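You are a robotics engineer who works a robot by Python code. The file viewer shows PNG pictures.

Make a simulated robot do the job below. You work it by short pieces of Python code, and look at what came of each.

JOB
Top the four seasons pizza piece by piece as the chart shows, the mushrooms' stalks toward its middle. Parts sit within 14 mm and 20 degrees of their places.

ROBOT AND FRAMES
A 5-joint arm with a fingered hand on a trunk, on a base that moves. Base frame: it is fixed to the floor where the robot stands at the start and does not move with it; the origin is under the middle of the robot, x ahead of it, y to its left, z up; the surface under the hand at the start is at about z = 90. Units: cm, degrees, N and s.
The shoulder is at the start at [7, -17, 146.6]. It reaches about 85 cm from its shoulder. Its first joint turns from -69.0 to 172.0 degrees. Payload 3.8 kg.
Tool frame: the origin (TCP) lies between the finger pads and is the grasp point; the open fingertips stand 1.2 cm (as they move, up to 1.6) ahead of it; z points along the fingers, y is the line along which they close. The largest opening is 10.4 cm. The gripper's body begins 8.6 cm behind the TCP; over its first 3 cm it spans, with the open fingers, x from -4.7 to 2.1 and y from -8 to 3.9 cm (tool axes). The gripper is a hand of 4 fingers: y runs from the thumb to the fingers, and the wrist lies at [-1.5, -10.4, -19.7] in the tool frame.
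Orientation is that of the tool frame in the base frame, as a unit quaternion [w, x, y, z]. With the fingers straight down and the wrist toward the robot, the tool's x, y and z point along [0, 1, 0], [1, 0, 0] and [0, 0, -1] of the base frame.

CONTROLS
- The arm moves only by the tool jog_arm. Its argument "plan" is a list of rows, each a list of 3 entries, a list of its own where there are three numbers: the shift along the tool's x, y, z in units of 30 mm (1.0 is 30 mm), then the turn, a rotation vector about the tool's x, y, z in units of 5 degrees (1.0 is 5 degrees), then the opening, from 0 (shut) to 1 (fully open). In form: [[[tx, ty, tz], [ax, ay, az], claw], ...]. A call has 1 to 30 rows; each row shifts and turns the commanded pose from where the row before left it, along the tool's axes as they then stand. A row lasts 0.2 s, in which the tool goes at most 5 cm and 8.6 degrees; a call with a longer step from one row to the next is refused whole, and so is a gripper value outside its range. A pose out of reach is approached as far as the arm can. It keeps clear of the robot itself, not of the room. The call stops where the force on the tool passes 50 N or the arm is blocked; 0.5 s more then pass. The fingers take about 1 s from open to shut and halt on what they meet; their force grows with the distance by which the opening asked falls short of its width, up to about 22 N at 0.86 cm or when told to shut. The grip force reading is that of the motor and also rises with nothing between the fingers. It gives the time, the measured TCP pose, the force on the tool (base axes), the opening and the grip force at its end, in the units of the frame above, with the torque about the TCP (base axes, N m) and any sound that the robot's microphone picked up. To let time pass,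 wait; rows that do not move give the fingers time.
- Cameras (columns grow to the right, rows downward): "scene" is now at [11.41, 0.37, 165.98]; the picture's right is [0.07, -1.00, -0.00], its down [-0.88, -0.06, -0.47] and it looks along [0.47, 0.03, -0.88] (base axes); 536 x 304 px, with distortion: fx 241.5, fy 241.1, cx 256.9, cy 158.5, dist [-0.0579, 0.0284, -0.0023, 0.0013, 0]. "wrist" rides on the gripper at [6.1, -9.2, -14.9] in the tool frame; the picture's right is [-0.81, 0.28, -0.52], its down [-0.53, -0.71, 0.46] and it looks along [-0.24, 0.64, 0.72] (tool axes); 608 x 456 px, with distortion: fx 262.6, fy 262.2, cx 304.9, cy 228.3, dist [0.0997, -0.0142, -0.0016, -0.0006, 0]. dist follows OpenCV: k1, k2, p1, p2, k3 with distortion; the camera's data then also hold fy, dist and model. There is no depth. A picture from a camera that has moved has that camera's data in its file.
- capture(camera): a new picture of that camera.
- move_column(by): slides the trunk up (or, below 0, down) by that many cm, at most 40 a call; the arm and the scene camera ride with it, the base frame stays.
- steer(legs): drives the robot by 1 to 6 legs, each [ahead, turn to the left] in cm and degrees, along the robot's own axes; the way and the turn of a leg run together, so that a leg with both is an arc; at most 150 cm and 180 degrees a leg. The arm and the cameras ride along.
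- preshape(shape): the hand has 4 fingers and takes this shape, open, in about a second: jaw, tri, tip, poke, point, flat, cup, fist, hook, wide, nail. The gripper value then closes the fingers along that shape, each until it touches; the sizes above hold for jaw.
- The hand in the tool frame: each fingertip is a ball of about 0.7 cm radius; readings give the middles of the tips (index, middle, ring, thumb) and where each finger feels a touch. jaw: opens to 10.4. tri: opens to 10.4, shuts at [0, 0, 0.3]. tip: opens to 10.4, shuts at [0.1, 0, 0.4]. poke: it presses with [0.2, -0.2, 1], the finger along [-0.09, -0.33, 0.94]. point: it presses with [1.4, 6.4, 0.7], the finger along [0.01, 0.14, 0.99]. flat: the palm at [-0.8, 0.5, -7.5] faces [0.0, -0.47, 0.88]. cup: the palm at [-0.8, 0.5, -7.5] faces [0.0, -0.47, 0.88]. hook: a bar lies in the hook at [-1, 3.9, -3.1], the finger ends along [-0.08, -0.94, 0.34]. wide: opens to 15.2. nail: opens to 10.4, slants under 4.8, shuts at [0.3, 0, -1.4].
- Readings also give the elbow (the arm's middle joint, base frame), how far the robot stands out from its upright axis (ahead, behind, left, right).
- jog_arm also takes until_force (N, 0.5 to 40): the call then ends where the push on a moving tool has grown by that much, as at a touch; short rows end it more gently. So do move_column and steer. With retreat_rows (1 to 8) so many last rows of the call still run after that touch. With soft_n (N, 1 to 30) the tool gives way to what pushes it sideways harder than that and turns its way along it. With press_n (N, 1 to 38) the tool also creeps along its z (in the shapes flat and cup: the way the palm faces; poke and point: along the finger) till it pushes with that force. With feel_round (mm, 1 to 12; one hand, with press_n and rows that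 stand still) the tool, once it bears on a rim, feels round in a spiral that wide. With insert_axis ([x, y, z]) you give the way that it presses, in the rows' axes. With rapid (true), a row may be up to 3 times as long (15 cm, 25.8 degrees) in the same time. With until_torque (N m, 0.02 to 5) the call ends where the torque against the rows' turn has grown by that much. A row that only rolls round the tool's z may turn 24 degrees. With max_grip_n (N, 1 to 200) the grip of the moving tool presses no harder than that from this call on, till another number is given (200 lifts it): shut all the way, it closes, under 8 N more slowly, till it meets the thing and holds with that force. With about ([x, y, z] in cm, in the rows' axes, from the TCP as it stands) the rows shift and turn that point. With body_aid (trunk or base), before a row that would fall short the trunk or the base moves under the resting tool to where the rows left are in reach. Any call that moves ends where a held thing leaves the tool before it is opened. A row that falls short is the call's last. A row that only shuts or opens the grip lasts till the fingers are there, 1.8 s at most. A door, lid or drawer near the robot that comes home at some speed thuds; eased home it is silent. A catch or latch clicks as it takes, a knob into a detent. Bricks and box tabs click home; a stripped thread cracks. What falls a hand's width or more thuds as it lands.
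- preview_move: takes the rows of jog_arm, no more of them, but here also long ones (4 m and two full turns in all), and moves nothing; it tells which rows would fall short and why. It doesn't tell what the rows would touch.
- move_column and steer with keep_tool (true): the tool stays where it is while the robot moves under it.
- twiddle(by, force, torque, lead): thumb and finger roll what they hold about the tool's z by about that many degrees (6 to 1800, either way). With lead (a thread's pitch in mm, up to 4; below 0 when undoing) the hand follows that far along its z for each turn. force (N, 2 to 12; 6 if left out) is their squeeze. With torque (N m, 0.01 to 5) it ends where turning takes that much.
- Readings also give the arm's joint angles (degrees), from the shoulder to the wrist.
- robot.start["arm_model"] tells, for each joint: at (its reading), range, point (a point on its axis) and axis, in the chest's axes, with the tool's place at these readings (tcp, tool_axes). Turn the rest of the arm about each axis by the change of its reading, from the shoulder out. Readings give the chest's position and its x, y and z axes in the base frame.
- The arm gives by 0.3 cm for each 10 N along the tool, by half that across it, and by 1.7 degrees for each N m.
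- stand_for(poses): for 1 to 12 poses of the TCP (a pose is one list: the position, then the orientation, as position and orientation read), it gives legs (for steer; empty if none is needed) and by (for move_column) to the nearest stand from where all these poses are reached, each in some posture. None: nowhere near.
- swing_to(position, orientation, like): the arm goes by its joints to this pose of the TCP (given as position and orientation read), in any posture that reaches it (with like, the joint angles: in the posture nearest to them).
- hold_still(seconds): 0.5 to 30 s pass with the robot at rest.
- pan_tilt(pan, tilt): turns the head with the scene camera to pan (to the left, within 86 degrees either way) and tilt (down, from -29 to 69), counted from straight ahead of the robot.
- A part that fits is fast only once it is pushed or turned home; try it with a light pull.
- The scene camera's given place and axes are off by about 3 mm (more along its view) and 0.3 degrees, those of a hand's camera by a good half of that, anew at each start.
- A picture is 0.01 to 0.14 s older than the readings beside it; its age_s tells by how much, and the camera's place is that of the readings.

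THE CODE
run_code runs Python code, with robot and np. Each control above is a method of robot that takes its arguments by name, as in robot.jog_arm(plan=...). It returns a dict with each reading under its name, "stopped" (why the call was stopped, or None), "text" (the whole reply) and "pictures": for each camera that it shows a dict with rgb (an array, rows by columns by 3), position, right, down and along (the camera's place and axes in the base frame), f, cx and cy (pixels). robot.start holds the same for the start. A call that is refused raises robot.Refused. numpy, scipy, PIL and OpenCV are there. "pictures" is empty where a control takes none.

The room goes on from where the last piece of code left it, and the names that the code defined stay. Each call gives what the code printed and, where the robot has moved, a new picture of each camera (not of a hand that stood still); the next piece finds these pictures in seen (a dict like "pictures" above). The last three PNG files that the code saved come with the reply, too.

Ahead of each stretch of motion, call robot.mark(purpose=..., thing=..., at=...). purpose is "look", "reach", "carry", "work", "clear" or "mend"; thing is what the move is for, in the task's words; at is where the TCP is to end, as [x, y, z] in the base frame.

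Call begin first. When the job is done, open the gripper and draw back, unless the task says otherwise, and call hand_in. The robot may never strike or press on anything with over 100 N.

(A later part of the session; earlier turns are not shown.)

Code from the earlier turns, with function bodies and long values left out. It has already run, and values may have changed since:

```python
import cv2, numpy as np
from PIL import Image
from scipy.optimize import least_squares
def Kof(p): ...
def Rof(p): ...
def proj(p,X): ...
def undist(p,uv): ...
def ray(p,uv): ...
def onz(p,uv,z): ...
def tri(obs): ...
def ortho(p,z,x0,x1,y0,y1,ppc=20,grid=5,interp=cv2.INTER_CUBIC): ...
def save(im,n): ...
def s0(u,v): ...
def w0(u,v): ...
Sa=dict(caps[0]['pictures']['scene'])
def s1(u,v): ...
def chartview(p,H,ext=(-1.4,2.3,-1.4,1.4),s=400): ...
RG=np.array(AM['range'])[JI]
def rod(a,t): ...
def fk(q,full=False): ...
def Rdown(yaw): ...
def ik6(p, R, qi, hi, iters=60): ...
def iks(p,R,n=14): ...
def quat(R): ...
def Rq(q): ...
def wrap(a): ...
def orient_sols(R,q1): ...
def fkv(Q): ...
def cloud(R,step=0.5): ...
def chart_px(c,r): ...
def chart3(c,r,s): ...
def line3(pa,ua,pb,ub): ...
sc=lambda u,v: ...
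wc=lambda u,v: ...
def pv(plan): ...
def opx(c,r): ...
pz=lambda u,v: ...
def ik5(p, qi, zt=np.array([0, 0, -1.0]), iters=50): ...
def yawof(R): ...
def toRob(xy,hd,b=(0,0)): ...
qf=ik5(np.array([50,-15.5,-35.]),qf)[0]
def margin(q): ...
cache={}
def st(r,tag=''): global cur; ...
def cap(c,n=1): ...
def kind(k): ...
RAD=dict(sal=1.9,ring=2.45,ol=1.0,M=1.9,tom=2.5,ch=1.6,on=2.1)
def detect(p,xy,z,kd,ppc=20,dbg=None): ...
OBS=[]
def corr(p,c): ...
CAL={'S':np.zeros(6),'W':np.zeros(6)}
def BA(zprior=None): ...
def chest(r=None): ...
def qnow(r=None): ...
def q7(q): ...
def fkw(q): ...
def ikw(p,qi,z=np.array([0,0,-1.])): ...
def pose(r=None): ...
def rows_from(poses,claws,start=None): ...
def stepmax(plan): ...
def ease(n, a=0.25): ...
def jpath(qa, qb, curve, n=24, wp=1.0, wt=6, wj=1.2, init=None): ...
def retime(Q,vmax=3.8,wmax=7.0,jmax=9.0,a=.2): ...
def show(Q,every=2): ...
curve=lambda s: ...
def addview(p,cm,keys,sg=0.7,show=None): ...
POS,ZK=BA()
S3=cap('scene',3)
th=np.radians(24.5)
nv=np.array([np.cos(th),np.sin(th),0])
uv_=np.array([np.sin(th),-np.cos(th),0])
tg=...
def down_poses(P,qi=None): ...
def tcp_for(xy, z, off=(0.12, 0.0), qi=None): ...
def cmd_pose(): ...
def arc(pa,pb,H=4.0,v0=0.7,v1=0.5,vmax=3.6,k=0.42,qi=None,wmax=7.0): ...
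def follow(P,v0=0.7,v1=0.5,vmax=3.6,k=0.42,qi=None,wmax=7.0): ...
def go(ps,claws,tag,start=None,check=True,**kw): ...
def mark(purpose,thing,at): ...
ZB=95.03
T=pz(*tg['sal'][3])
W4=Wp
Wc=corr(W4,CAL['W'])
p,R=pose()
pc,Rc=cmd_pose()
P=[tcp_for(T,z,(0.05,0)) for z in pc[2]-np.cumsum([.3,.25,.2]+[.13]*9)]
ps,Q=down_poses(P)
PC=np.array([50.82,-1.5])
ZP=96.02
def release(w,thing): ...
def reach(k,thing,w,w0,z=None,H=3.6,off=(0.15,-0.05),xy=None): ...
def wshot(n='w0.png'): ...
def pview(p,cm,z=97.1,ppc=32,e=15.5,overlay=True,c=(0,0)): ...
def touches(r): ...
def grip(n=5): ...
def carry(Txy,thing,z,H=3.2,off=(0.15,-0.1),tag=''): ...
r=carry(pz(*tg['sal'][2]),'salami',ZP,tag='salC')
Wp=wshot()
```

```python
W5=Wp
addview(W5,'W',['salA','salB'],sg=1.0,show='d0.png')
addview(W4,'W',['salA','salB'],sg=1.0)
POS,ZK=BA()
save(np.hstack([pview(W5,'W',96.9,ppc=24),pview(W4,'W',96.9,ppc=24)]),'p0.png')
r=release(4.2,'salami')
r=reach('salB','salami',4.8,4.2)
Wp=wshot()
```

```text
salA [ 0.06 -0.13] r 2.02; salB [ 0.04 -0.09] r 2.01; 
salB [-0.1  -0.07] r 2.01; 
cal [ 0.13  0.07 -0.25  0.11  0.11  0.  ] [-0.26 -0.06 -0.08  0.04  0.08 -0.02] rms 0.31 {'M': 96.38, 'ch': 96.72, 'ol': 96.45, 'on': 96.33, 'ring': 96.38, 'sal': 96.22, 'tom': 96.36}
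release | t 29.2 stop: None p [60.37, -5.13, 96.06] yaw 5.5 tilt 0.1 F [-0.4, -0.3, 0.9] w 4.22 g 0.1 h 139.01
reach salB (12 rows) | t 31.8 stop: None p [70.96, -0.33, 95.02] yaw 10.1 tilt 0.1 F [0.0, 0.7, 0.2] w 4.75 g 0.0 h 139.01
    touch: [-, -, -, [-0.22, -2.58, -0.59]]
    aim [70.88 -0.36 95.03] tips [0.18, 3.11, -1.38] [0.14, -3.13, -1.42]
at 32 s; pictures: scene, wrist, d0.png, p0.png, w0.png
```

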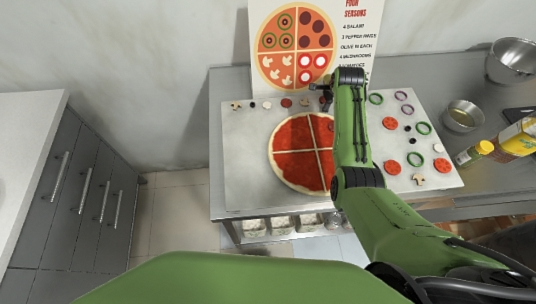

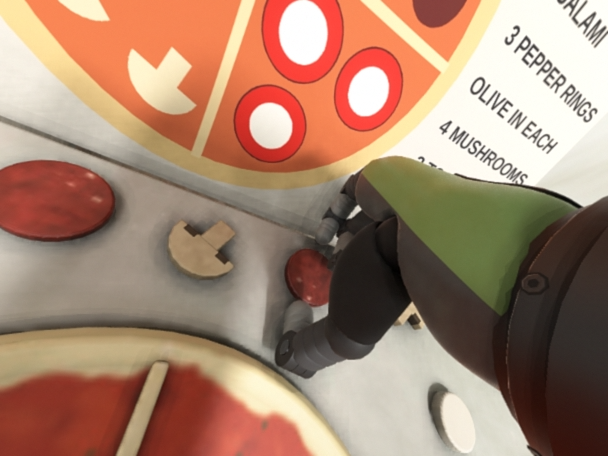

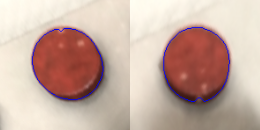

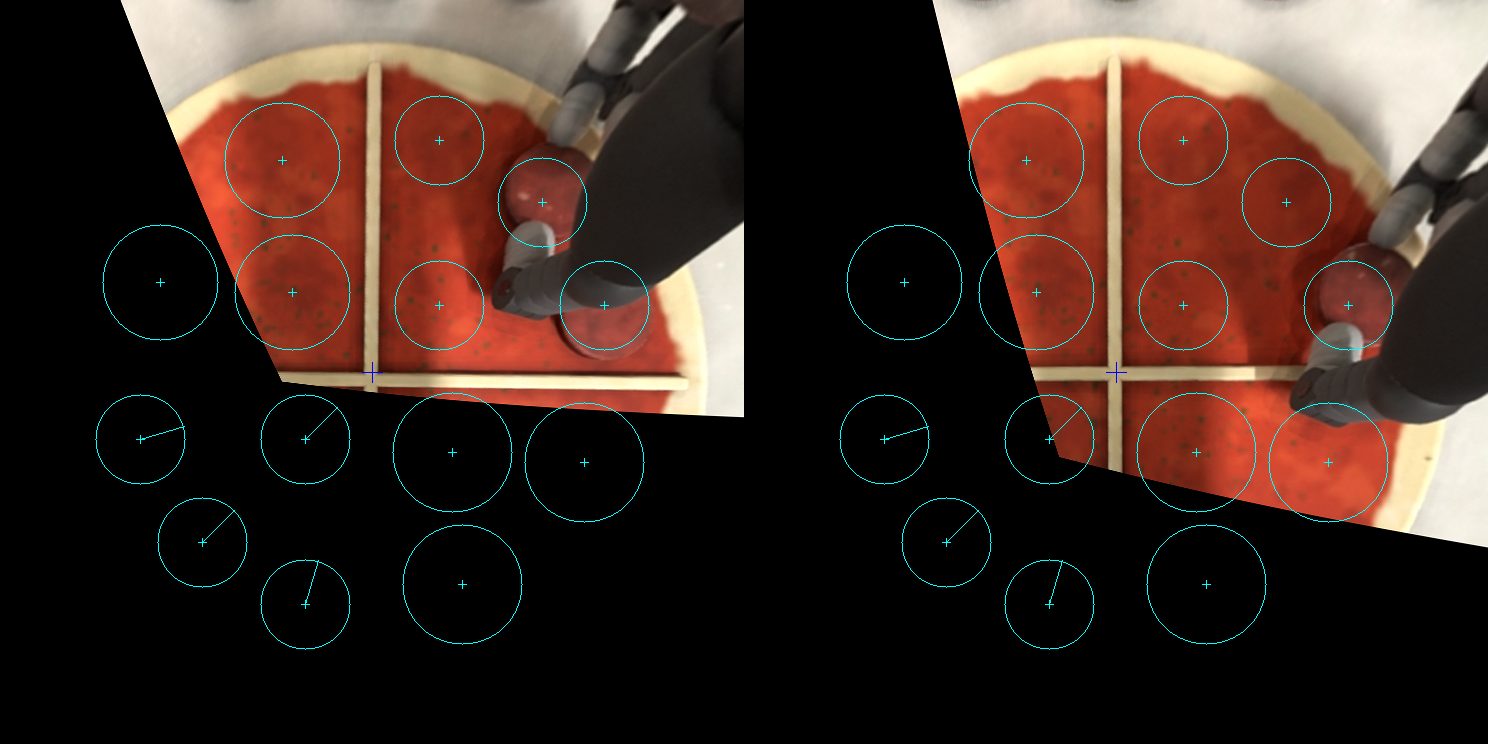

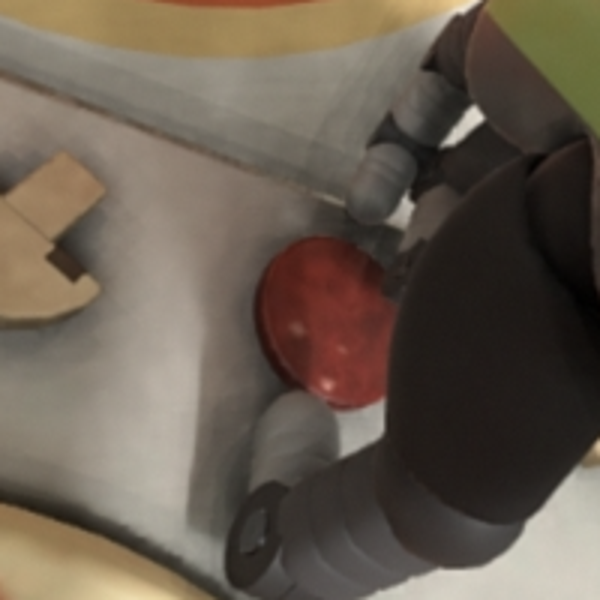

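```python
def pizza_fit(pics,z=96.9,verbose=True):
    A=[];b=[]
    for p,cm in pics:
        ppc=20;e=14;im=pview(p,cm,z,ppc,e,False).astype(float)
        F=im[...,1]/(im[...,0]+8); F[im.sum(2)==0]=np.nan; n=len(F)
        for ax in(0,1):
            G=F if ax==0 else F.T   # ax0: strip along v (rows); ax1: strip along u
            I=im[...,1] if ax==0 else im[...,1].T
            for t in np.r_[np.arange(-11,-1.4,.5),np.arange(1.5,11.1,.5)]:
                i=int((e+t)*ppc); sl=slice(n//2-24,n//2+24)
                pr=G[i-3:i+4,sl].mean(0); pi=I[i-3:i+4,sl].mean(0)
                if np.isnan(pr).any(): continue
                k=pi.argmax(); bg=max(pr[:4].mean(),pr[-4:].mean())
                if bg>.42 or pr[k]<.62 or pr[k]>.98: continue
                w=np.clip(pi-(pi[k]+np.median(np.r_[pi[:5],pi[-5:]]))/2,0,None); wd=(w>0).sum()/ppc
                if not .35<wd<.95: continue
                o=((w*np.arange(48)).sum()/w.sum()-23.5)/ppc
                if ax==0: A.append([1,0,t]);b.append(o)      # v=-t ; u=du-dth*v
                else: A.append([0,1,t]);b.append(-o)         # v=dv+dth*u
    A=np.array(A);b=np.array(b)
    if len(b)<6: print('few');return None
    x=least_squares(lambda x:np.r_[(A@x-b)/.05,x*[.5,.5,5]],np.zeros(3),loss='soft_l1').x
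    if verbose: print('pizza du %.2f dv %.2f dth %.2f deg  n=%d/%d rms %.2f'%(x[0],x[1],np.degrees(x[2]),A[:,0].sum(),A[:,1].sum(),np.std(A@x-b)))
    return x
def set_pizza(x):
    global PC,th,nv,uv_
    PC=PC+x[0]*uv_[:2]+x[1]*nv[:2]; th+=x[2]; nv=np.array([np.cos(th),np.sin(th),0]);uv_=np.array([np.sin(th),-np.cos(th),0]); print('PC',PC,np.degrees(th))
Sn=cap('scene',2)
for nme,pp in dict(S0=(Sa,'S'),S3=(S3,'S'),Snow=(Sn,'S'),W4=(W4,'W'),W5=(W5,'W')).items():
    print(nme,end=' ');pizza_fit([pp])
```

```text
S0 pizza du 0.03 dv -0.03 dth 0.34 deg  n=40/40 rms 0.02
S3 pizza du 0.01 dv -0.05 dth 0.39 deg  n=40/40 rms 0.02
Snow pizza du -0.10 dv -0.36 dth -0.51 deg  n=40/26 rms 0.02
W4 pizza du -0.06 dv -0.08 dth 0.12 deg  n=25/16 rms 0.01
W5 pizza du -0.05 dv -0.37 dth -0.67 deg  n=20/10 rms 0.01
at 32 s; pictures: none, as the robot has not moved
```

```python
set_pizza(np.array([-0.08,-0.36,np.radians(-0.55)]))
r=grip(); assert 2.9<r['grip_width']<3.9
r=carry(pz(*tg['sal'][1]),'salami',ZP+0.08,tag='salB')
assert 2.9<r['grip_width']<3.9
W6=cap('wrist');pizza_fit([(W6,'W')])
addview(W6,'W',['salA'],sg=1.0)
r=release(4.0,'salami')
r=reach('salA','salami',4.8,4.0)
Wp=wshot();Sn=cap('scene',2);pizza_fit([(Sn,'S')])
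```

```text
PC [50.46 -1.58] 23.95
shut | t 33.5 stop: None p [70.87, -0.28, 94.86] yaw 10.0 tilt 0.1 F [-1.1, -0.5, 3.9] w 3.4 g 4.5 h 138.87
    touch [[0.06, 1.94, -1.16], None, None, [-0.08, -2.03, -0.88]] tips [0.26, 2.37, -1.39] [0.16, -2.46, -1.48]
carry salB (12 rows) | t 36.2 stop: None p [60.56, -0.29, 96.14] yaw 13.6 tilt 0.3 F [0.2, -0.8, 0.5] w 3.33 g 5.1 h 138.89
    touch: [[-0.03, 1.94, -1.12], -, -, [-0.12, -1.9, -0.79]]
    aim [60.55 -0.34 96.1 ]
pizza du 0.06 dv 0.00 dth 0.25 deg  n=20/0 rms 0.01
salA [ 0.   -0.06] r 2.00; 
release | t 37.2 stop: None p [60.56, -0.3, 96.17] yaw 13.6 tilt 0.4 F [0.2, 0.4, -0.3] w 4.0 g 0.1 h 138.89
reach salA (13 rows) | t 40.3 stop: None p [65.44, 11.76, 95.08] yaw 29.3 tilt 0.2 F [0.2, -0.8, 0.9] w 4.79 g 0.1 h 138.89
    touch: [-, -, -, [-0.23, -2.71, -0.61]]
    aim [65.43 11.58 95.03] tips [0.09, 3.09, -1.39] [0.12, -3.19, -1.42]
pizza du 0.00 dv -0.04 dth -0.07 deg  n=0/21 rms 0.03
at 40 s; pictures: scene, wrist, w0.png
```

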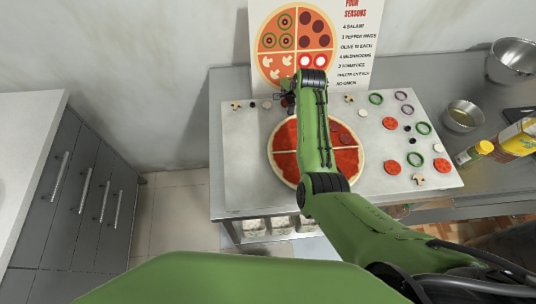

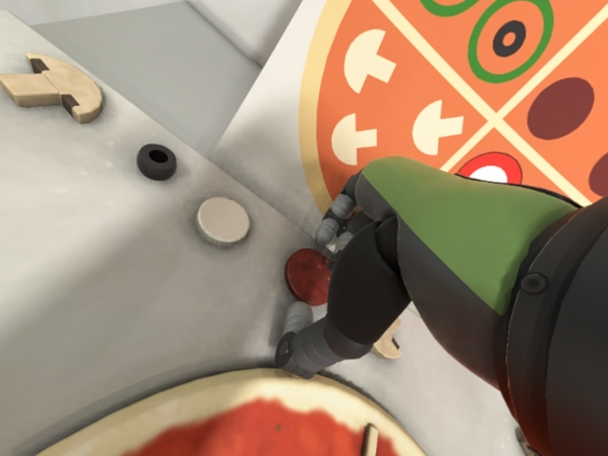

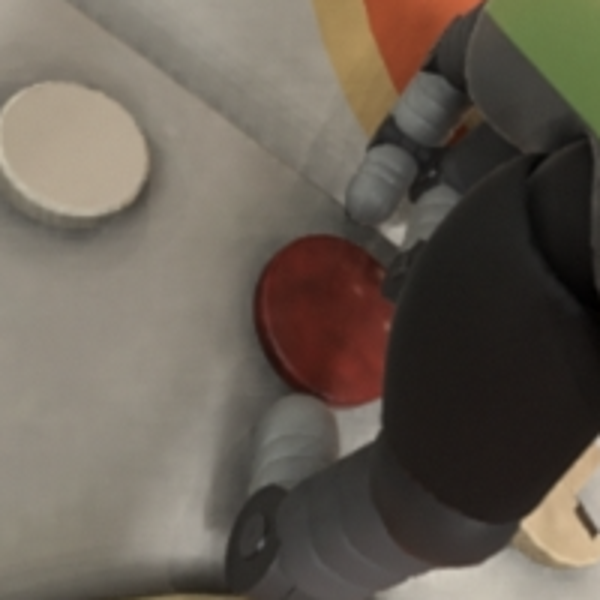

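```python
W7=Wp
addview(W7,'W',['olA','chA'],sg=2.0,show='d0.png')
r=grip(); assert 2.9<r['grip_width']<3.9
r=carry(pz(*tg['sal'][0]),'salami',ZP+0.35,tag='salA')
assert 2.9<r['grip_width']<3.9
W8=cap('wrist');pizza_fit([(W8,'W')])
r=release(4.0,'salami')
r=reach('ringC','pepper ring',5.7,4.0,z=98.0,H=2.2)
Wp=wshot();Sn=cap('scene',2);pizza_fit([(Sn,'S')])
save(pview(Sn,'S',97.2,ppc=24),'p0.png')
```

```text
olA [ 0.06 -0.02] r 1.15; chA [-0.09  0.02] r 1.44; 
shut | t 41.8 stop: None p [65.3, 11.57, 94.97] yaw 29.3 tilt 0.2 F [0.7, -0.3, 3.2] w 3.37 g 5.5 h 138.88
    touch [[0.1, 1.99, -1.02], None, None, [-0.13, -2.02, -0.88]] tips [0.18, 2.23, -1.35] [0.23, -2.67, -1.53]
carry salA (15 rows) | t 45.3 stop: None p [54.28, -3.0, 96.38] yaw 11.6 tilt 0.1 F [0.0, 0.0, 0.7] w 3.27 g 5.1 h 138.88
    touch: [[-0.02, 1.94, -1.02], -, -, [-0.08, -2.01, -0.88]]
    aim [54.28 -3.12 96.37]
pizza du 0.02 dv -0.08 dth -0.18 deg  n=28/20 rms 0.02
release | t 46.4 stop: None p [54.3, -3.02, 96.36] yaw 11.6 tilt 0.1 F [1.0, -0.7, -0.1] w 4.01 g 0.1 h 138.88
reach ringC (17 rows) | t 50.1 stop: None p [57.1, -30.52, 98.2] yaw -55.3 tilt 0.2 F [-0.6, 0.2, -0.2] w 5.64 g 0.0 h 139.03
    aim [ 57.04 -30.55  98.  ] tips [0.02, 3.57, -0.68] [-0.07, -3.61, -0.78]
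pizza du -0.01 dv -0.03 dth -0.03 deg  n=40/38 rms 0.02
at 50 s; pictures: scene, wrist, d0.png, w0.png, p0.png
```

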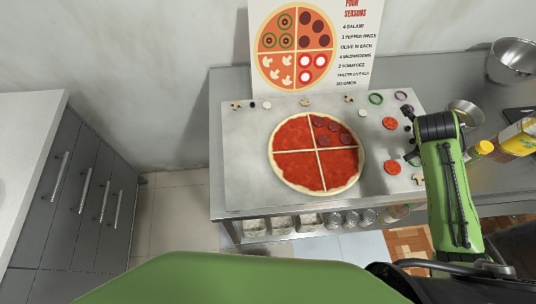

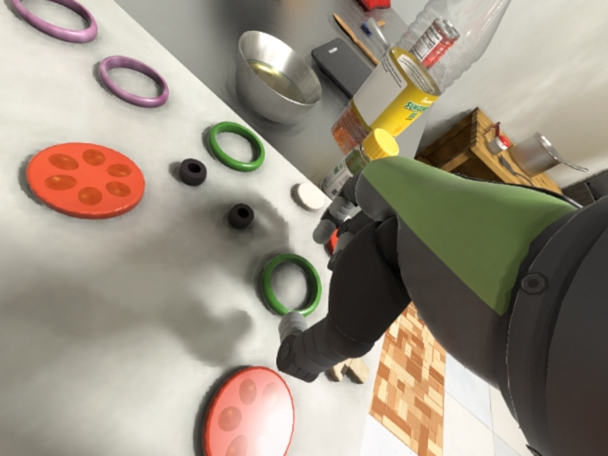

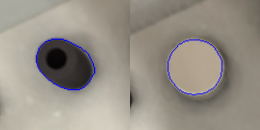

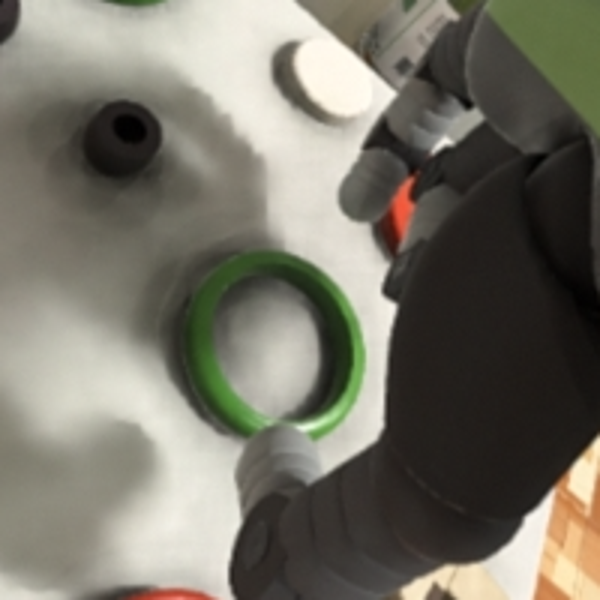

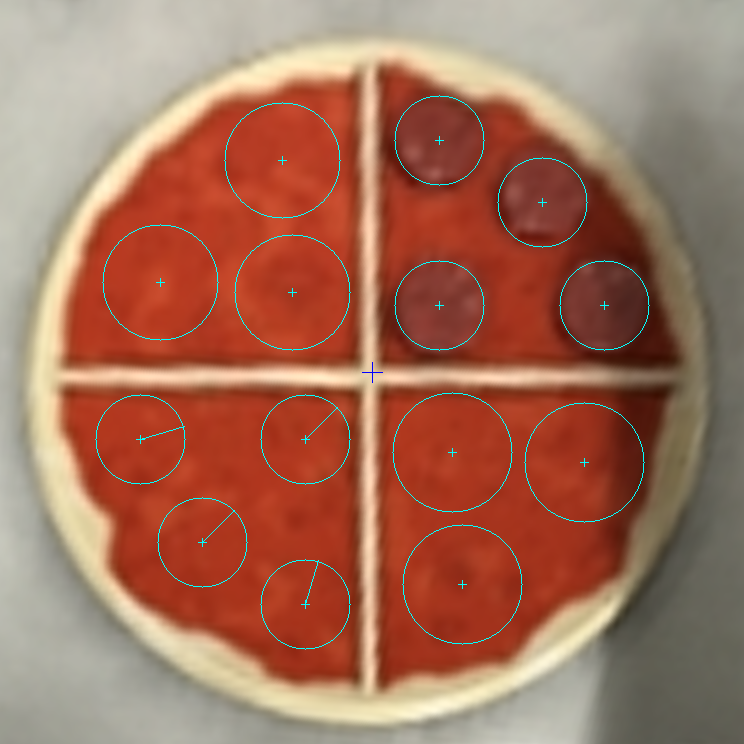

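```python
W9=Wp
addview(W9,'W',['ringC','ringB','olB','olC','tomA','on2'],sg=1.0,show='d0.png')
POS,ZK=BA()
def wide_tail(xy,off=(0.12,-0.05),qi=None):
    zs=[.8,.68,.42,.18,0.0]; ws=[5.65,5.2,4.8,4.8,4.8]
    ps,Q=down_poses([tcp_for(xy,ZB+z,off,qi) for z in zs],qi); return ps,np.array(ws)/10.4
s=cmd_pose(); xy=POS['ringC']
ps,Q=down_poses([tcp_for(xy,z,(0.12,-0.05)) for z in (97.3,96.4)]); pt,ct=wide_tail(xy)
r=go(ps+pt,np.r_[[5.65/10.4]*2,ct],'down ringC',s);print(r['fingertips'])
Wa=wshot('w1.png')
r=grip();Wp=wshot()
```

```text
ringC [ 0.43 -0.28] r 1.55; ringB [ 0.17 -0.11] r 2.53; olB [0.1  0.07] r 1.20; olC [-0.07  0.16] r 1.34; on2 [ 0.14 -0.15] r 2.22; 
cal [ 0.14  0.07 -0.25  0.13  0.13  0.01] [-0.22 -0.05 -0.09  0.06  0.1  -0.04] rms 0.53 {'M': 96.4, 'ch': 96.75, 'ol': 96.42, 'on': 96.38, 'ring': 96.41, 'sal': 96.23, 'tom': 96.37}
down ringC (7 rows) | t 52.0 stop: None p [57.12, -30.46, 95.23] yaw -50.3 tilt 0.2 F [-1.1, 1.0, 7.2] w 5.13 g 4.7 h 138.97
    touch: [[0.28, 2.47, -0.84], -, -, [-0.42, -2.52, -0.55]]
[[0.12, 2.9, -1.27], [-0.83, -0.22, -5.32], [-2.47, -0.69, -6.02], [0.01, -3.0, -1.24]]
shut | t 52.4 stop: None p [57.05, -30.54, 95.14] yaw -50.3 tilt 0.2 F [0.2, 0.5, 1.0] w 5.03 g 5.2 h 138.88
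    touch [[0.29, 2.35, -1.02], None, None, [-0.21, -2.46, -0.95]] tips [0.12, 2.9, -1.27] [-0.03, -3.01, -1.32]
at 52 s; pictures: scene, wrist, d0.png, w1.png, w0.png
```

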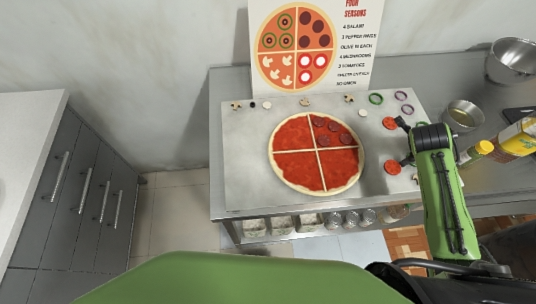

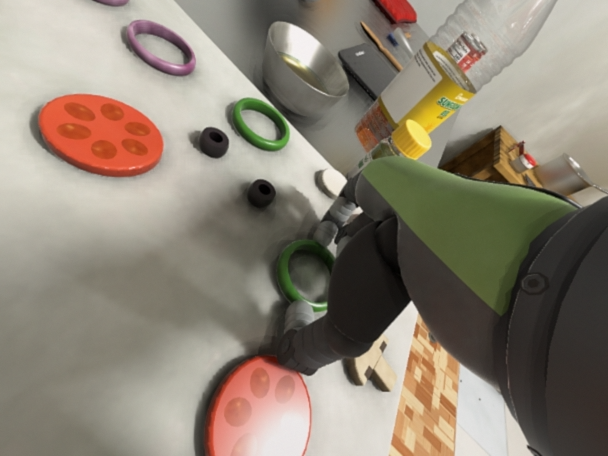

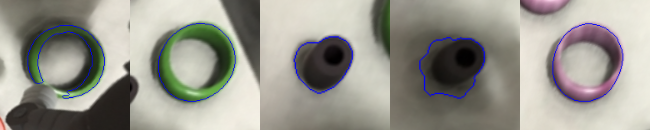

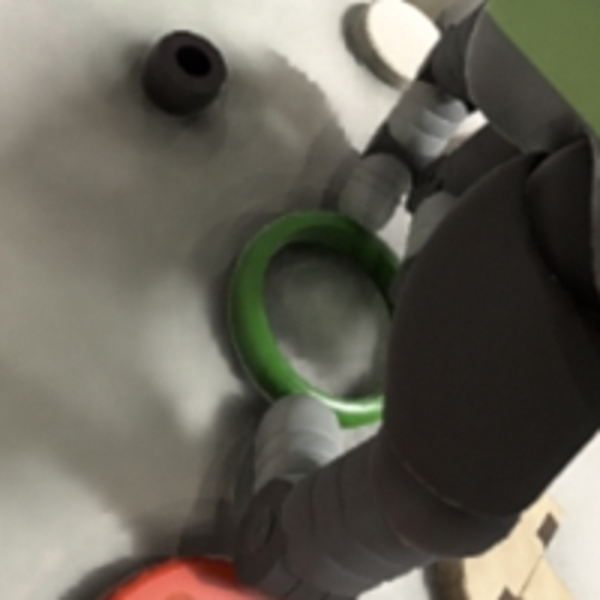

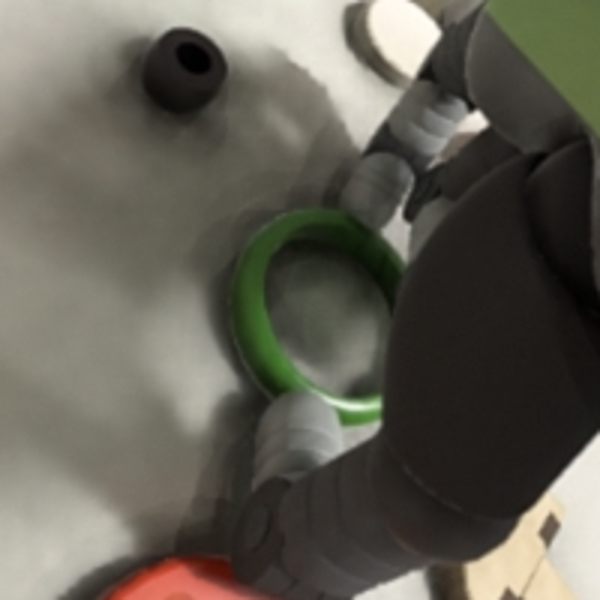

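```python
OBS=[o for o in OBS if not (o[2]['position'] is W9['position'] and o[0] in('ringC','olB','olC'))]
POS,ZK=BA()
def release_up(w,thing,dz=(0.45,0.5)):
    s=cmd_pose(); P=[s[0]+[0,0,z] for z in np.cumsum(dz)]; mark('clear',thing,P[-1])
    ps,Q=down_poses(P); return go(ps,w/10.4,'release',s)
r=carry(pz(*tg['ring'][0]),'pepper ring',96.5,H=3.4,off=(0.1,-0.05),tag='ringC')
assert 4.6<r['grip_width']<5.4
Wp=wshot('w1.png');pizza_fit([(Wp,'W')])
r=release_up(5.65,'pepper ring');print(r['fingertips'])
Wp=wshot();pizza_fit([(Wp,'W')]);save(pview(Wp,'W',97.2,ppc=30,e=9,c=(-4,4)),'p0.png')
```

```text
cal [ 0.12  0.09 -0.26  0.13  0.14  0.01] [-0.24 -0.04 -0.11  0.05  0.12 -0.04] rms 0.34 {'M': 96.4, 'ch': 96.75, 'ol': 96.47, 'on': 96.37, 'ring': 96.4, 'sal': 96.23, 'tom': 96.37}
carry ringC (20 rows) | t 56.7 stop: None p [52.35, 2.91, 96.58] yaw 24.1 tilt 0.3 F [-0.9, 0.1, -0.5] w 5.03 g 5.1 h 138.88
    touch: [[0.18, 2.37, -1.25], -, -, [-0.06, -2.44, -1.31]]
    aim [52.25  2.77 96.5 ]
pizza du 0.01 dv -0.23 dth -0.36 deg  n=5/25 rms 0.01
release (2 rows) | t 57.6 stop: None p [52.27, 2.9, 97.49] yaw 24.1 tilt 0.1 F [0.8, -1.3, 0.6] w 5.53 g 0.1 h 138.88
[[0.1, 3.2, -0.78], [-0.91, -0.21, -5.6], [-2.52, -0.48, -6.29], [0.02, -3.29, -1.04]]
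pizza du -0.05 dv -0.07 dth -0.28 deg  n=5/27 rms 0.01
at 58 s; pictures: scene, wrist, w1.png, w0.png, p0.png
```

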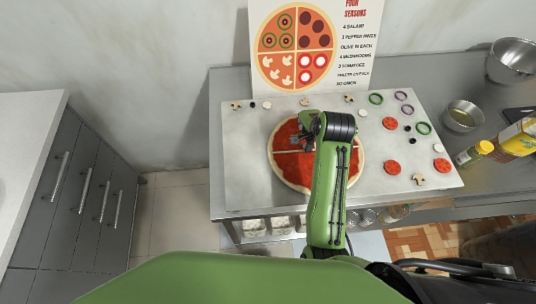

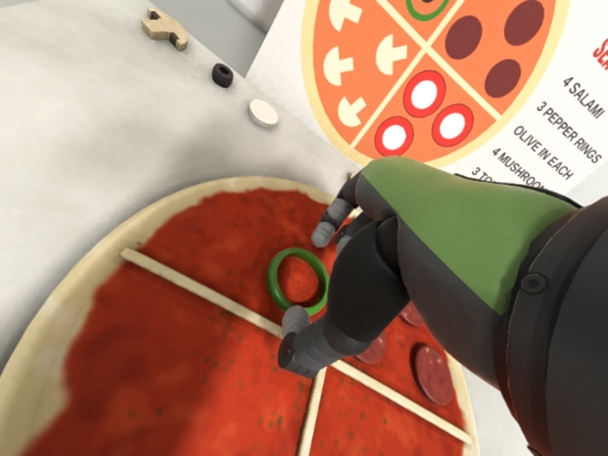

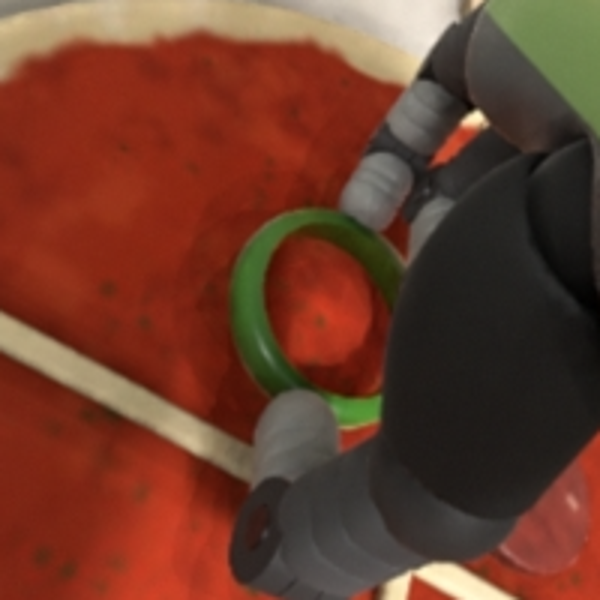

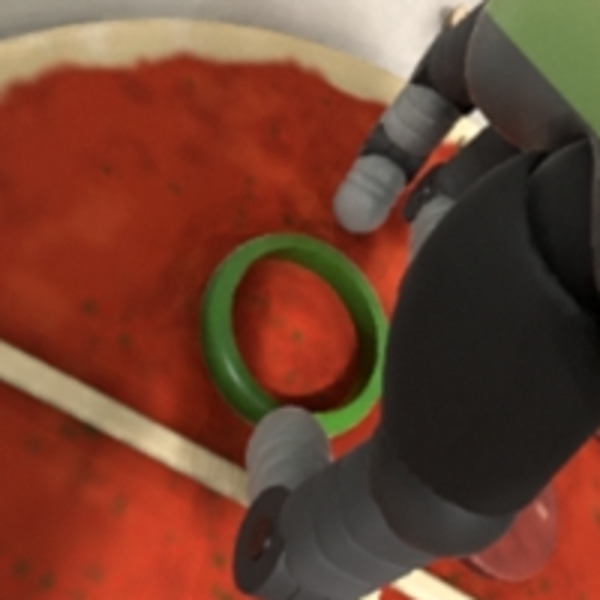

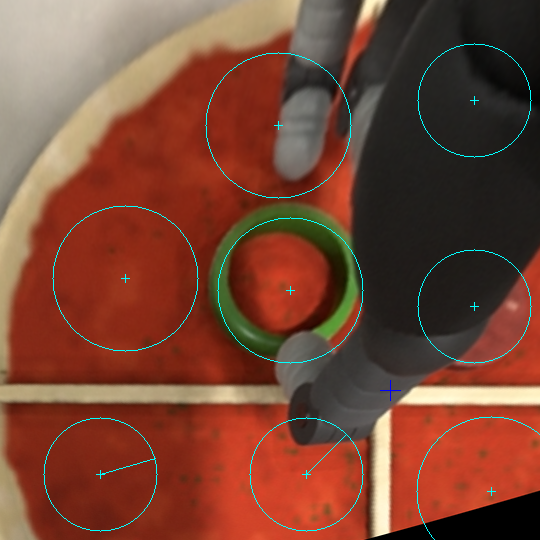

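```python
def reach_wide(k,thing,w0,H=3.0,off=(0.1,-0.03),w=5.75):
    s=cmd_pose(); xy=POS[k]
    ps,Q=arc(s[0],np.r_[xy,ZB+.9],H=H); pb=tcp_for(xy,ZB+.9,off,Q[-1]); mark('reach',thing,np.r_[pb[:2],ZB+.3])
    ps,Q=arc(s[0],pb,H=H,v1=0.5); n=len(ps)
    cl=np.interp(np.arange(n),[0,1],[w0/10.4,w/10.4]) if abs(w-w0)>.3 else np.full(n,w0/10.4)
    pt,Qt=down_poses([tcp_for(xy,ZB+z,off,Q[-1]) for z in(.68,.45,.33)],Q[-1])
    r=go(ps+pt,np.r_[cl,np.array([5.3]*3)/10.4],'reach '+k,s); print('    aim',pt[-1][0],'tips',r['fingertips'][0],r['fingertips'][3]); return r
def grip(n=5,dz=0.0):
    r=st(robot.jog_arm(plan=[[[0,0,dz/3],[0,0,0],0]],press_n=3,max_grip_n=n),'shut'); print('    touch',r.get('touch'),'tips',r['fingertips'][0],r['fingertips'][3]); return r
r=reach_wide('ringB','pepper ring',5.65)
Wa=wshot('w1.png')
r=grip(dz=0.12);Wp=wshot()
Sn=cap('scene',2);pizza_fit([(Sn,'S')]);save(pview(Sn,'S',97.2,ppc=24),'p0.png')
```

```text
reach ringB (23 rows) | t 62.7 stop: None p [70.03, -32.86, 95.3] yaw -41.2 tilt 0.1 F [-0.7, 0.7, 0.2] w 5.28 g 0.0 h 138.88
    touch: [[0.26, 3.09, -0.24], -, -, -]
    aim [ 69.78 -32.75  95.36] tips [0.03, 3.28, -1.06] [0.03, -3.54, -1.1]
shut | t 63.4 stop: None p [69.89, -33.0, 95.23] yaw -41.2 tilt 0.1 F [-0.1, -0.4, 0.3] w 4.34 g 5.2 h 138.88
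    touch [[-0.15, 2.47, -1.26], None, None, [0.04, -2.38, -1.31]] tips [0.08, 3.03, -1.34] [0.1, -2.99, -1.3]
pizza du 0.01 dv -0.04 dth -0.04 deg  n=33/34 rms 0.02
at 63 s; pictures: scene, wrist, w1.png, w0.png, p0.png
```

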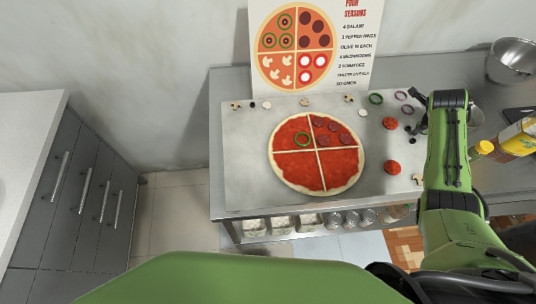

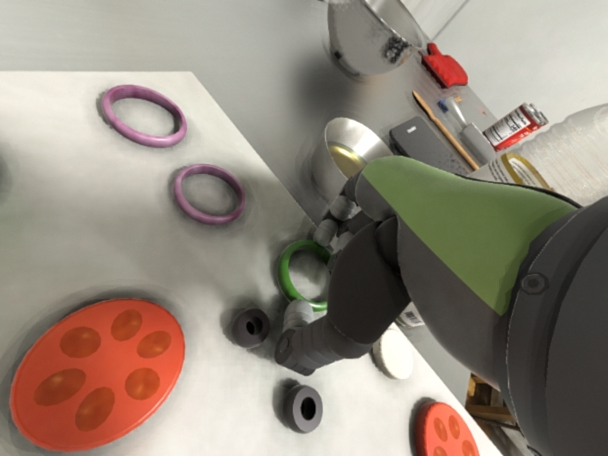

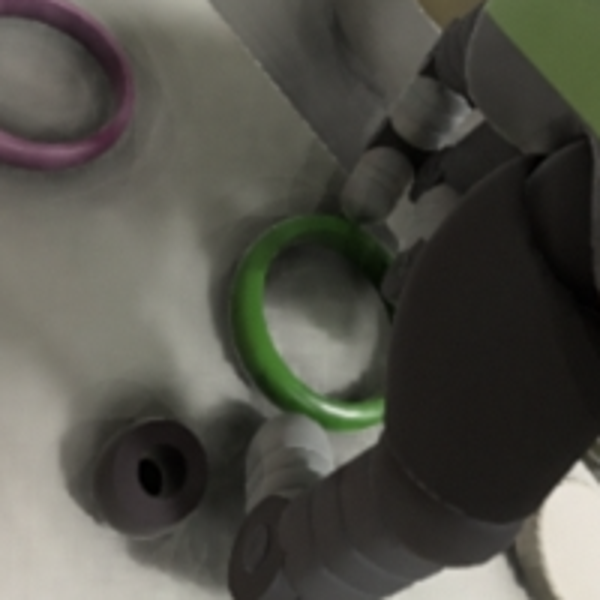

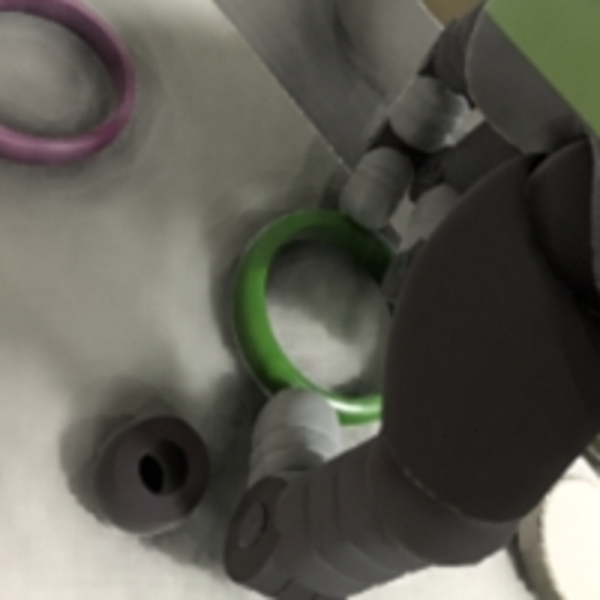

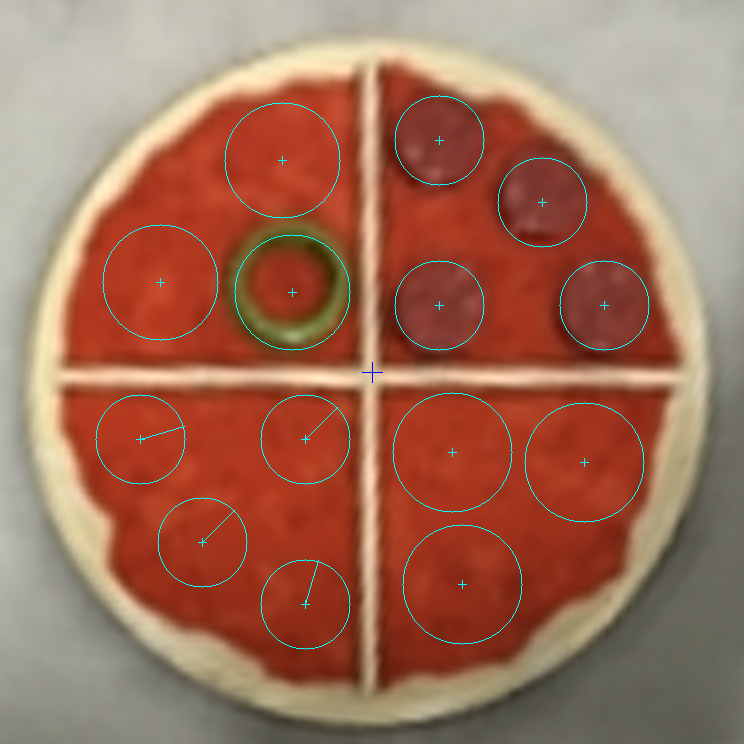

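```python
def held(r): 
    t=r.get('touch'); return t is not None and t[0] is not None and t[3] is not None and r['grip_width']>0.5
r=carry(pz(-8.92,3.7),'pepper ring',96.55,H=3.6,off=(0.08,0.03),tag='ringB'); assert held(r)
Wp=cap('wrist');pizza_fit([(Wp,'W')])
r=release_up(5.65,'pepper ring')
Wp=cap('wrist');pizza_fit([(Wp,'W')]);save(pview(Wp,'W',97.35,ppc=30,e=9,c=(-4,4)),'p0.png')
r=reach_wide('ringA','pepper ring',5.65)
Wa=wshot('w1.png')
r=grip(dz=0.12);Wp=wshot()
```

```text
Traceback (most recent call last):
  File "code35", line 4, in <module>
    r=carry(pz(-8.92,3.7),'pepper ring',96.55,H=3.6,off=(0.08,0.03),tag='ringB'); assert held(r)
  File "code27", line 21, in carry
    ps,Q=arc(s[0],pb,H=H,v1=0.3); r=go(ps,0,'carry '+tag,s); print('    aim',pb); return r
                                    ~~^^^^^^^^^^^^^^^^^^^^^
  File "code24", line 20, in go
    t=robot.preview_move(plan=plan)['text']; assert t.startswith('every row'),t
                                                    ~~~~~~~~~~~~^^^^^^^^^^^^^
AssertionError: would fall short: row 18, 19, 20, 21 (row 18: the arm would meet the robot's body; short by 0.6 cm and 1.0 degrees; no clear posture reaches the last pose from here; it does with the base -10.0 cm ahead and 0.0 to the left and the trunk moved by -15.0; with body_aid the robot looks for a place from which the rows are in reach)
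fingertips at the last pose, as now bent (base frame): [[52.6, 9.8, 97.8], [50.5, 7.0, 101.2], [51.1, 5.5, 102.1], [47.8, 6.3, 97.9]]
at 63 s; pictures: scene, wrist
```

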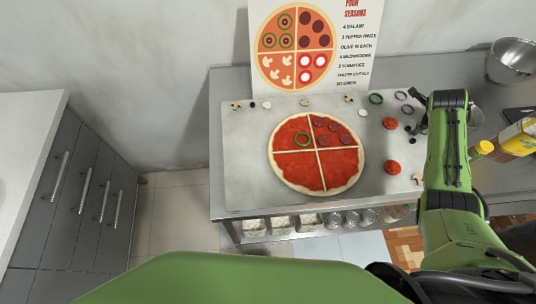

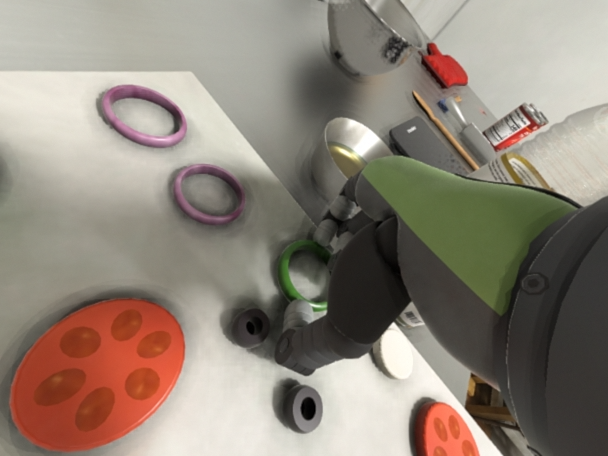

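```python
import re
sC=cmd_pose()
def pv_joint(Qs,start=None):
    plan=rows_from([fkw(q) for q in Qs],[0]*len(Qs),start or sC); return robot.preview_move(plan=plan)['text'].split('\n')[0]
qa=qnow()
for q1,q4,q6 in [(-20,125,-80),(-10,115,-70),(0,110,-75),(10,100,-75),(20,85,-70),(30,70,-65),(40,55,-60)]:
    qb=np.array([q1,2,q4,q6,0.]); Qs=[qa+(qb-qa)*s for s in np.linspace(0,1,7)[1:]]
    q2s=np.arange(0,-23.1,-1)[:24]
    Qs+=[np.array([q1,x,q4,q6,x*1.3]) for x in q2s]
    t=pv_joint(Qs); m=re.search(r'row (\d+)',t)
    print(q1,'first bad q2',q2s[int(m.group(1))-7] if m and int(m.group(1))>6 else None,t[t.find('('):][:70])
```

```text
-20 first bad q2 -2.0 (row 9: the arm would meet the robot's body; short by 0.8 cm and 1.0 d
-10 first bad q2 -11.0 (row 18: the arm would meet the robot's body; short by 0.6 cm and 1.0 
0 first bad q2 -11.0 (row 18: the arm would meet the robot's body; short by 0.6 cm and 1.0 
10 first bad q2 -11.0 (row 18: the arm would meet the robot's body; short by 0.9 cm and 1.0 
20 first bad q2 -11.0 (row 18: the arm would meet the robot's body; short by 0.9 cm and 1.0 
30 first bad q2 -14.0 (row 21: the arm would meet the robot's body; short by 0.9 cm and 1.0 
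40 first bad q2 -17.0 (row 24: the arm would meet the robot's body; short by 1.0 cm and 1.0
at 63 s; pictures: scene, wrist
```

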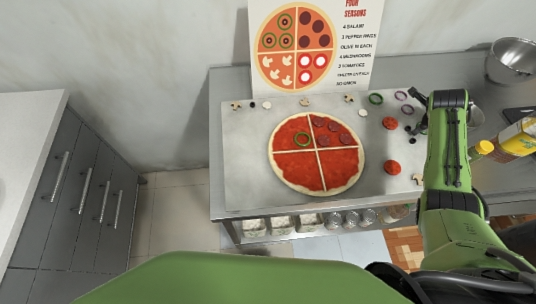

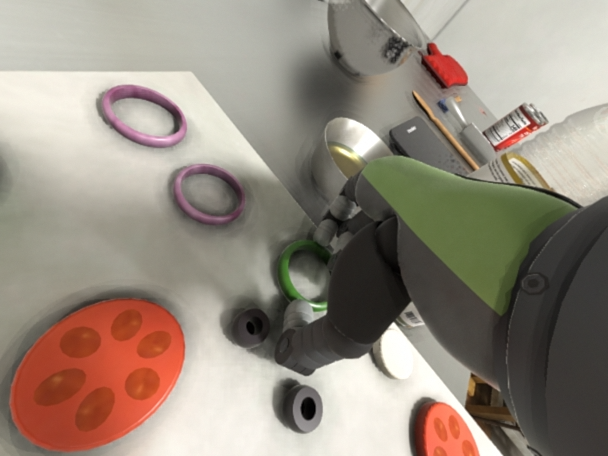

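```python
def q2lim(q1): return np.interp(q1,[-20,-10,20,30,40,60],[-1,-10,-10,-13,-16,-20])
def margin(q): return min((q-RG[:,0]).min(),(RG[:,1]-q).min(),q[1]-q2lim(q[0]))
allp=dict(POS)
for k,v in tg.items():
    for i,t in enumerate(v): allp['T'+k+str(i)]=pz(*t)
def table(keys,hd,h,b=(0,0)):
    s=''
    for k in keys:
        xy=toRob(allp[k],hd,b); q,e,sv=ik5(np.r_[xy,95-h],cache.get(k,qf),iters=30); q2,e2,sv2=ik5(np.r_[xy,99-h],q,iters=15)
        s+=' %s:%d/%.0f(%.0f)'%(k,min(margin(q),margin(q2))-10*max(e,e2),min(sv,sv2),yawof(fk(q)[1])+hd)
    print(hd,h,s)
for hd in (22,24,26): table(['Tring2','ringA','olA','olB','olC','M2','TM3','M3','M1'],hd,139)
for hd,h in ((18,139),(18,143),(20,143),(20,146),(22,146)): table(['tomA','tomB','tomC','chA','chB','chC','Ttom2','Ttom0'],hd,h)
# elbow-out solutions
CL={}
def eo(xy,yaw,z=96.0):
    key=int(round(yaw/5)*5); key=key or 2
    if key not in CL:
        Q,t=cloud(Rdown(key),1.0); m=(Q[:,1]>45)&(Q[:,0]<60); CL[key]=(Q[m],t[m])
    Q,t=CL[key]
    if not len(Q): return None
    d=np.linalg.norm(t[:,:2]-xy,axis=1)+5*(z-t[:,2]<100); i=d.argmin()
    q,h,e=ik6(np.r_[xy,z],Rdown(yaw),Q[i],z-t[i,2],40)
    return (q,h) if e<0.05 else None
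for back in (0,6):
  for hd in (40,48,56):
    b=-back*np.array([np.cos(np.radians(24)),np.sin(np.radians(24))]); s=''
    for k,yw in (('TM1',130),('TM0',158),('TM0',148),('TM2',158),('TM2',148)):
        xy=toRob(allp[k],hd,b); o=eo(xy,yw-hd)
        s+=' | %s %d %s'%(k,yw,'-' if o is None else '%s h%.0f'%(o[0].round().astype(int),o[1]))
    print(back,hd,s)
```

```text
22 139  Tring2:4/13(30) ringA:39/7(-19) olA:1/12(42) olB:27/10(-47) olC:17/8(-58) M2:16/13(15) TM3:4/10(17) M3:31/10(-7) M1:-2/10(50)
24 139  Tring2:6/13(29) ringA:41/8(-21) olA:3/12(41) olB:24/9(-52) olC:13/6(-65) M2:18/13(14) TM3:3/10(17) M3:33/10(-9) M1:0/11(48)
26 139  Tring2:9/12(27) ringA:42/8(-24) olA:4/13(39) olB:21/8(-58) olC:8/5(-75) M2:20/13(12) TM3:3/10(16) M3:34/10(-11) M1:0/11(47)
18 139  tomA:34/12(-28) tomB:2/3(-91) tomC:14/8(-39) chA:1/12(38) chB:29/12(-12) chC:21/8(-66) Ttom2:9/10(5) Ttom0:17/12(7)
18 143  tomA:35/11(-25) tomB:13/4(-79) tomC:26/8(-32) chA:1/11(37) chB:28/11(-10) chC:30/8(-60) Ttom2:15/11(7) Ttom0:18/12(8)
20 143  tomA:36/11(-28) tomB:-1/0(-94) tomC:23/7(-35) chA:3/11(35) chB:30/11(-12) chC:26/7(-66) Ttom2:14/11(6) Ttom0:20/12(7)
20 146  tomA:35/10(-25) tomB:15/2(-80) tomC:32/7(-29) chA:3/10(35) chB:29/11(-11) chC:34/7(-60) Ttom2:15/11(7) Ttom0:19/12(8)
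22 146  tomA:37/10(-28) tomB:-25/1(-102) tomC:29/6(-32) chA:5/10(34) chB:30/11(-12) chC:30/6(-66) Ttom2:16/11(7) Ttom0:22/12(8)
0 40  | TM1 130 [-45 133 118  28  59] h125 | TM0 158 [-65 138  99  44  28] h134 | TM0 148 [-62 133 102  40  34] h134 | TM2 158 [-61 140 113  33  31] h132 | TM2 148 [-59 135 115  29  38] h132
0 48  | TM1 130 [-58 120 113  21  49] h135 | TM0 158 - | TM0 148 - | TM2 158 - | TM2 148 -
0 56  | TM1 130 [-65 108 108  20  43] h140 | TM0 158 - | TM0 148 - | TM2 158 - | TM2 148 -
6 40  | TM1 130 - | TM0 158 [-59 141  90  58  33] h128 | TM0 148 [-55 137  93  54  40] h127 | TM2 158 [-53 143 104  48  37] h127 | TM2 148 [-51 138 106  43  44] h126
6 48  | TM1 130 [-53 125 104  33  55] h130 | TM0 158 - | TM0 148 [-65 126  89  48  34] h135 | TM2 158 - | TM2 148 [-63 127 102  36  36] h135
6 56  | TM1 130 [-61 113  99  30  48] h137 | TM0 158 - | TM0 148 - | TM2 158 - | TM2 148 -
at 63 s; pictures: none, as the robot has not moved
```

```python
def rotz(p,deg):
    c,s=np.cos(np.radians(deg)),np.sin(np.radians(deg)); p=np.array(p,float); q=p.copy(); q[0]=c*p[0]-s*p[1]; q[1]=s*p[0]+c*p[1]; return q
def rise_path(pa,pb,H=1.0):
    t=np.linspace(0,1,61);u=t**3*(10-15*t+6*t*t);P=pa+(pb-pa)*u[:,None];P[:,2]=pa[2]+(pb[2]-pa[2])*(1-(1-t)**4)+H*np.sin(np.pi*t);return P
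def sink_path(pa,pb):
    t=np.linspace(0,1,41);u=np.clip(t/.7,0,1);u=u*u*(3-2*u);P=pa+(pb-pa)*u[:,None];P[:,2]=pa[2]+(pb[2]-pa[2])*t;return P
T=pz(-8.92,3.7); mark('carry','pepper ring',np.r_[T,96.55])
s=cmd_pose(); ps,Q=follow(rise_path(s[0],rotz(np.r_[T,99.3],-9),0.6),v1=1.0)
r=go(ps,0,'carry ringB a',s); assert held(r)
r=st(robot.steer(legs=[[0,9]]),'turn'); print(r['robot x, y, heading'],r['chest position'],r['chest axes'][0]); assert held(r)
Wp=cap('wrist');pizza_fit([(Wp,'W')]);Sn=cap('scene',2);pizza_fit([(Sn,'S')])
```

```text
carry ringB a (19 rows) | t 67.6 stop: None p [50.78, -0.1, 99.27] yaw 19.8 tilt 0.3 F [-0.5, -1.5, -0.3] w 4.35 g 5.5 h 138.88
    touch: [[-0.14, 2.52, -1.17], -, -, [-0.03, -2.39, -1.38]]
turn | t 68.8 stop: None p [50.22, 7.93, 99.2] yaw 28.7 tilt 0.1 F [-0.5, -0.2, -0.7] w 4.33 g 4.7 h 138.94
[-0.43, 0.25, 24.4] [0.01, 0.02, 138.94] [0.9118, 0.4106, 0.0003]
pizza du 0.00 dv -0.06 dth -0.28 deg  n=5/14 rms 0.01
pizza du 0.00 dv -0.06 dth -0.14 deg  n=0/14 rms 0.03
at 69 s; pictures: scene, wrist
```

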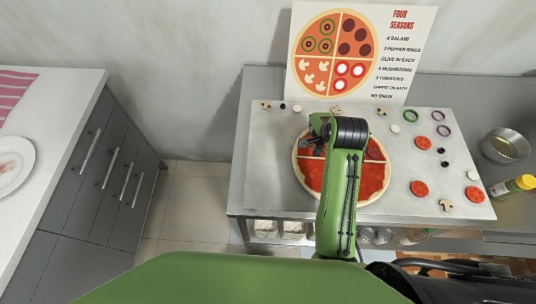

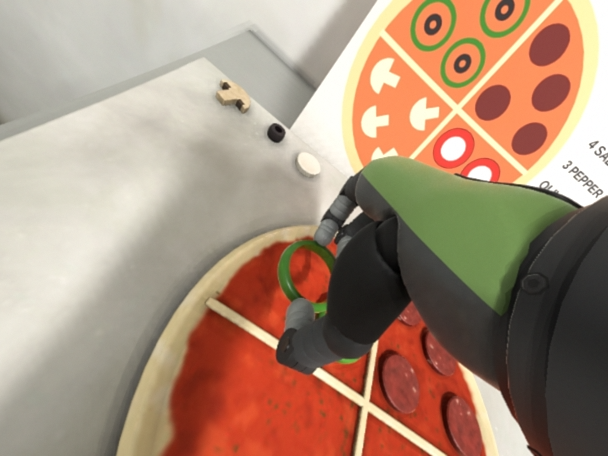

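```python
def sink(Txy,z,off,tag):
    s=cmd_pose(); pb=tcp_for(Txy,z,off); ps,Q=follow(sink_path(s[0],pb),v0=1.0,v1=0.3); r=go(ps,0,tag,s); print('    aim',pb); return r
r=sink(T,96.55,(0.08,0.05),'set ringB'); assert held(r)
r=release_up(5.65,'pepper ring')
Wp=cap('wrist');pizza_fit([(Wp,'W')]);save(pview(Wp,'W',97.35,ppc=30,e=9,c=(-4,4)),'p0.png')
r=reach_wide('ringA','pepper ring',5.65)
Wa=wshot('w1.png')
r=grip(dz=0.12);Wp=wshot()
```

```text
set ringB (4 rows) | t 69.8 stop: None p [50.07, 7.93, 96.51] yaw 28.6 tilt 0.1 F [-0.7, -0.4, 0.3] w 4.33 g 4.6 h 139.02
    touch: [[-0.14, 2.44, -1.13], -, -, [-0.13, -2.46, -1.23]]
    aim [50.21  7.98 96.55]
release (2 rows) | t 70.7 stop: None p [50.38, 7.94, 97.55] yaw 28.6 tilt 0.1 F [-0.6, 0.0, -0.1] w 5.46 g 0.1 h 139.02
pizza du 0.14 dv -0.02 dth -0.28 deg  n=3/11 rms 0.01
reach ringA (23 rows) | t 75.6 stop: None p [77.3, -16.96, 95.49] yaw -21.8 tilt 0.2 F [-0.6, 0.1, 0.3] w 5.36 g 0.2 h 139.02
    touch: [[0.33, 3.21, -0.22], -, -, -]
    aim [ 77.18 -16.86  95.36] tips [0.0, 3.23, -1.01] [0.0, -3.36, -1.07]
shut | t 76.3 stop: None p [77.15, -16.82, 95.34] yaw -21.8 tilt 0.2 F [-0.1, -0.5, 0.2] w 4.11 g 3.2 h 139.02
    touch [[0.17, 2.24, -1.2], None, None, [0.15, -2.32, -1.28]] tips [0.25, 2.76, -1.23] [0.09, -2.89, -1.61]
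at 76 s; pictures: scene, wrist, p0.png, w1.png, w0.png
```

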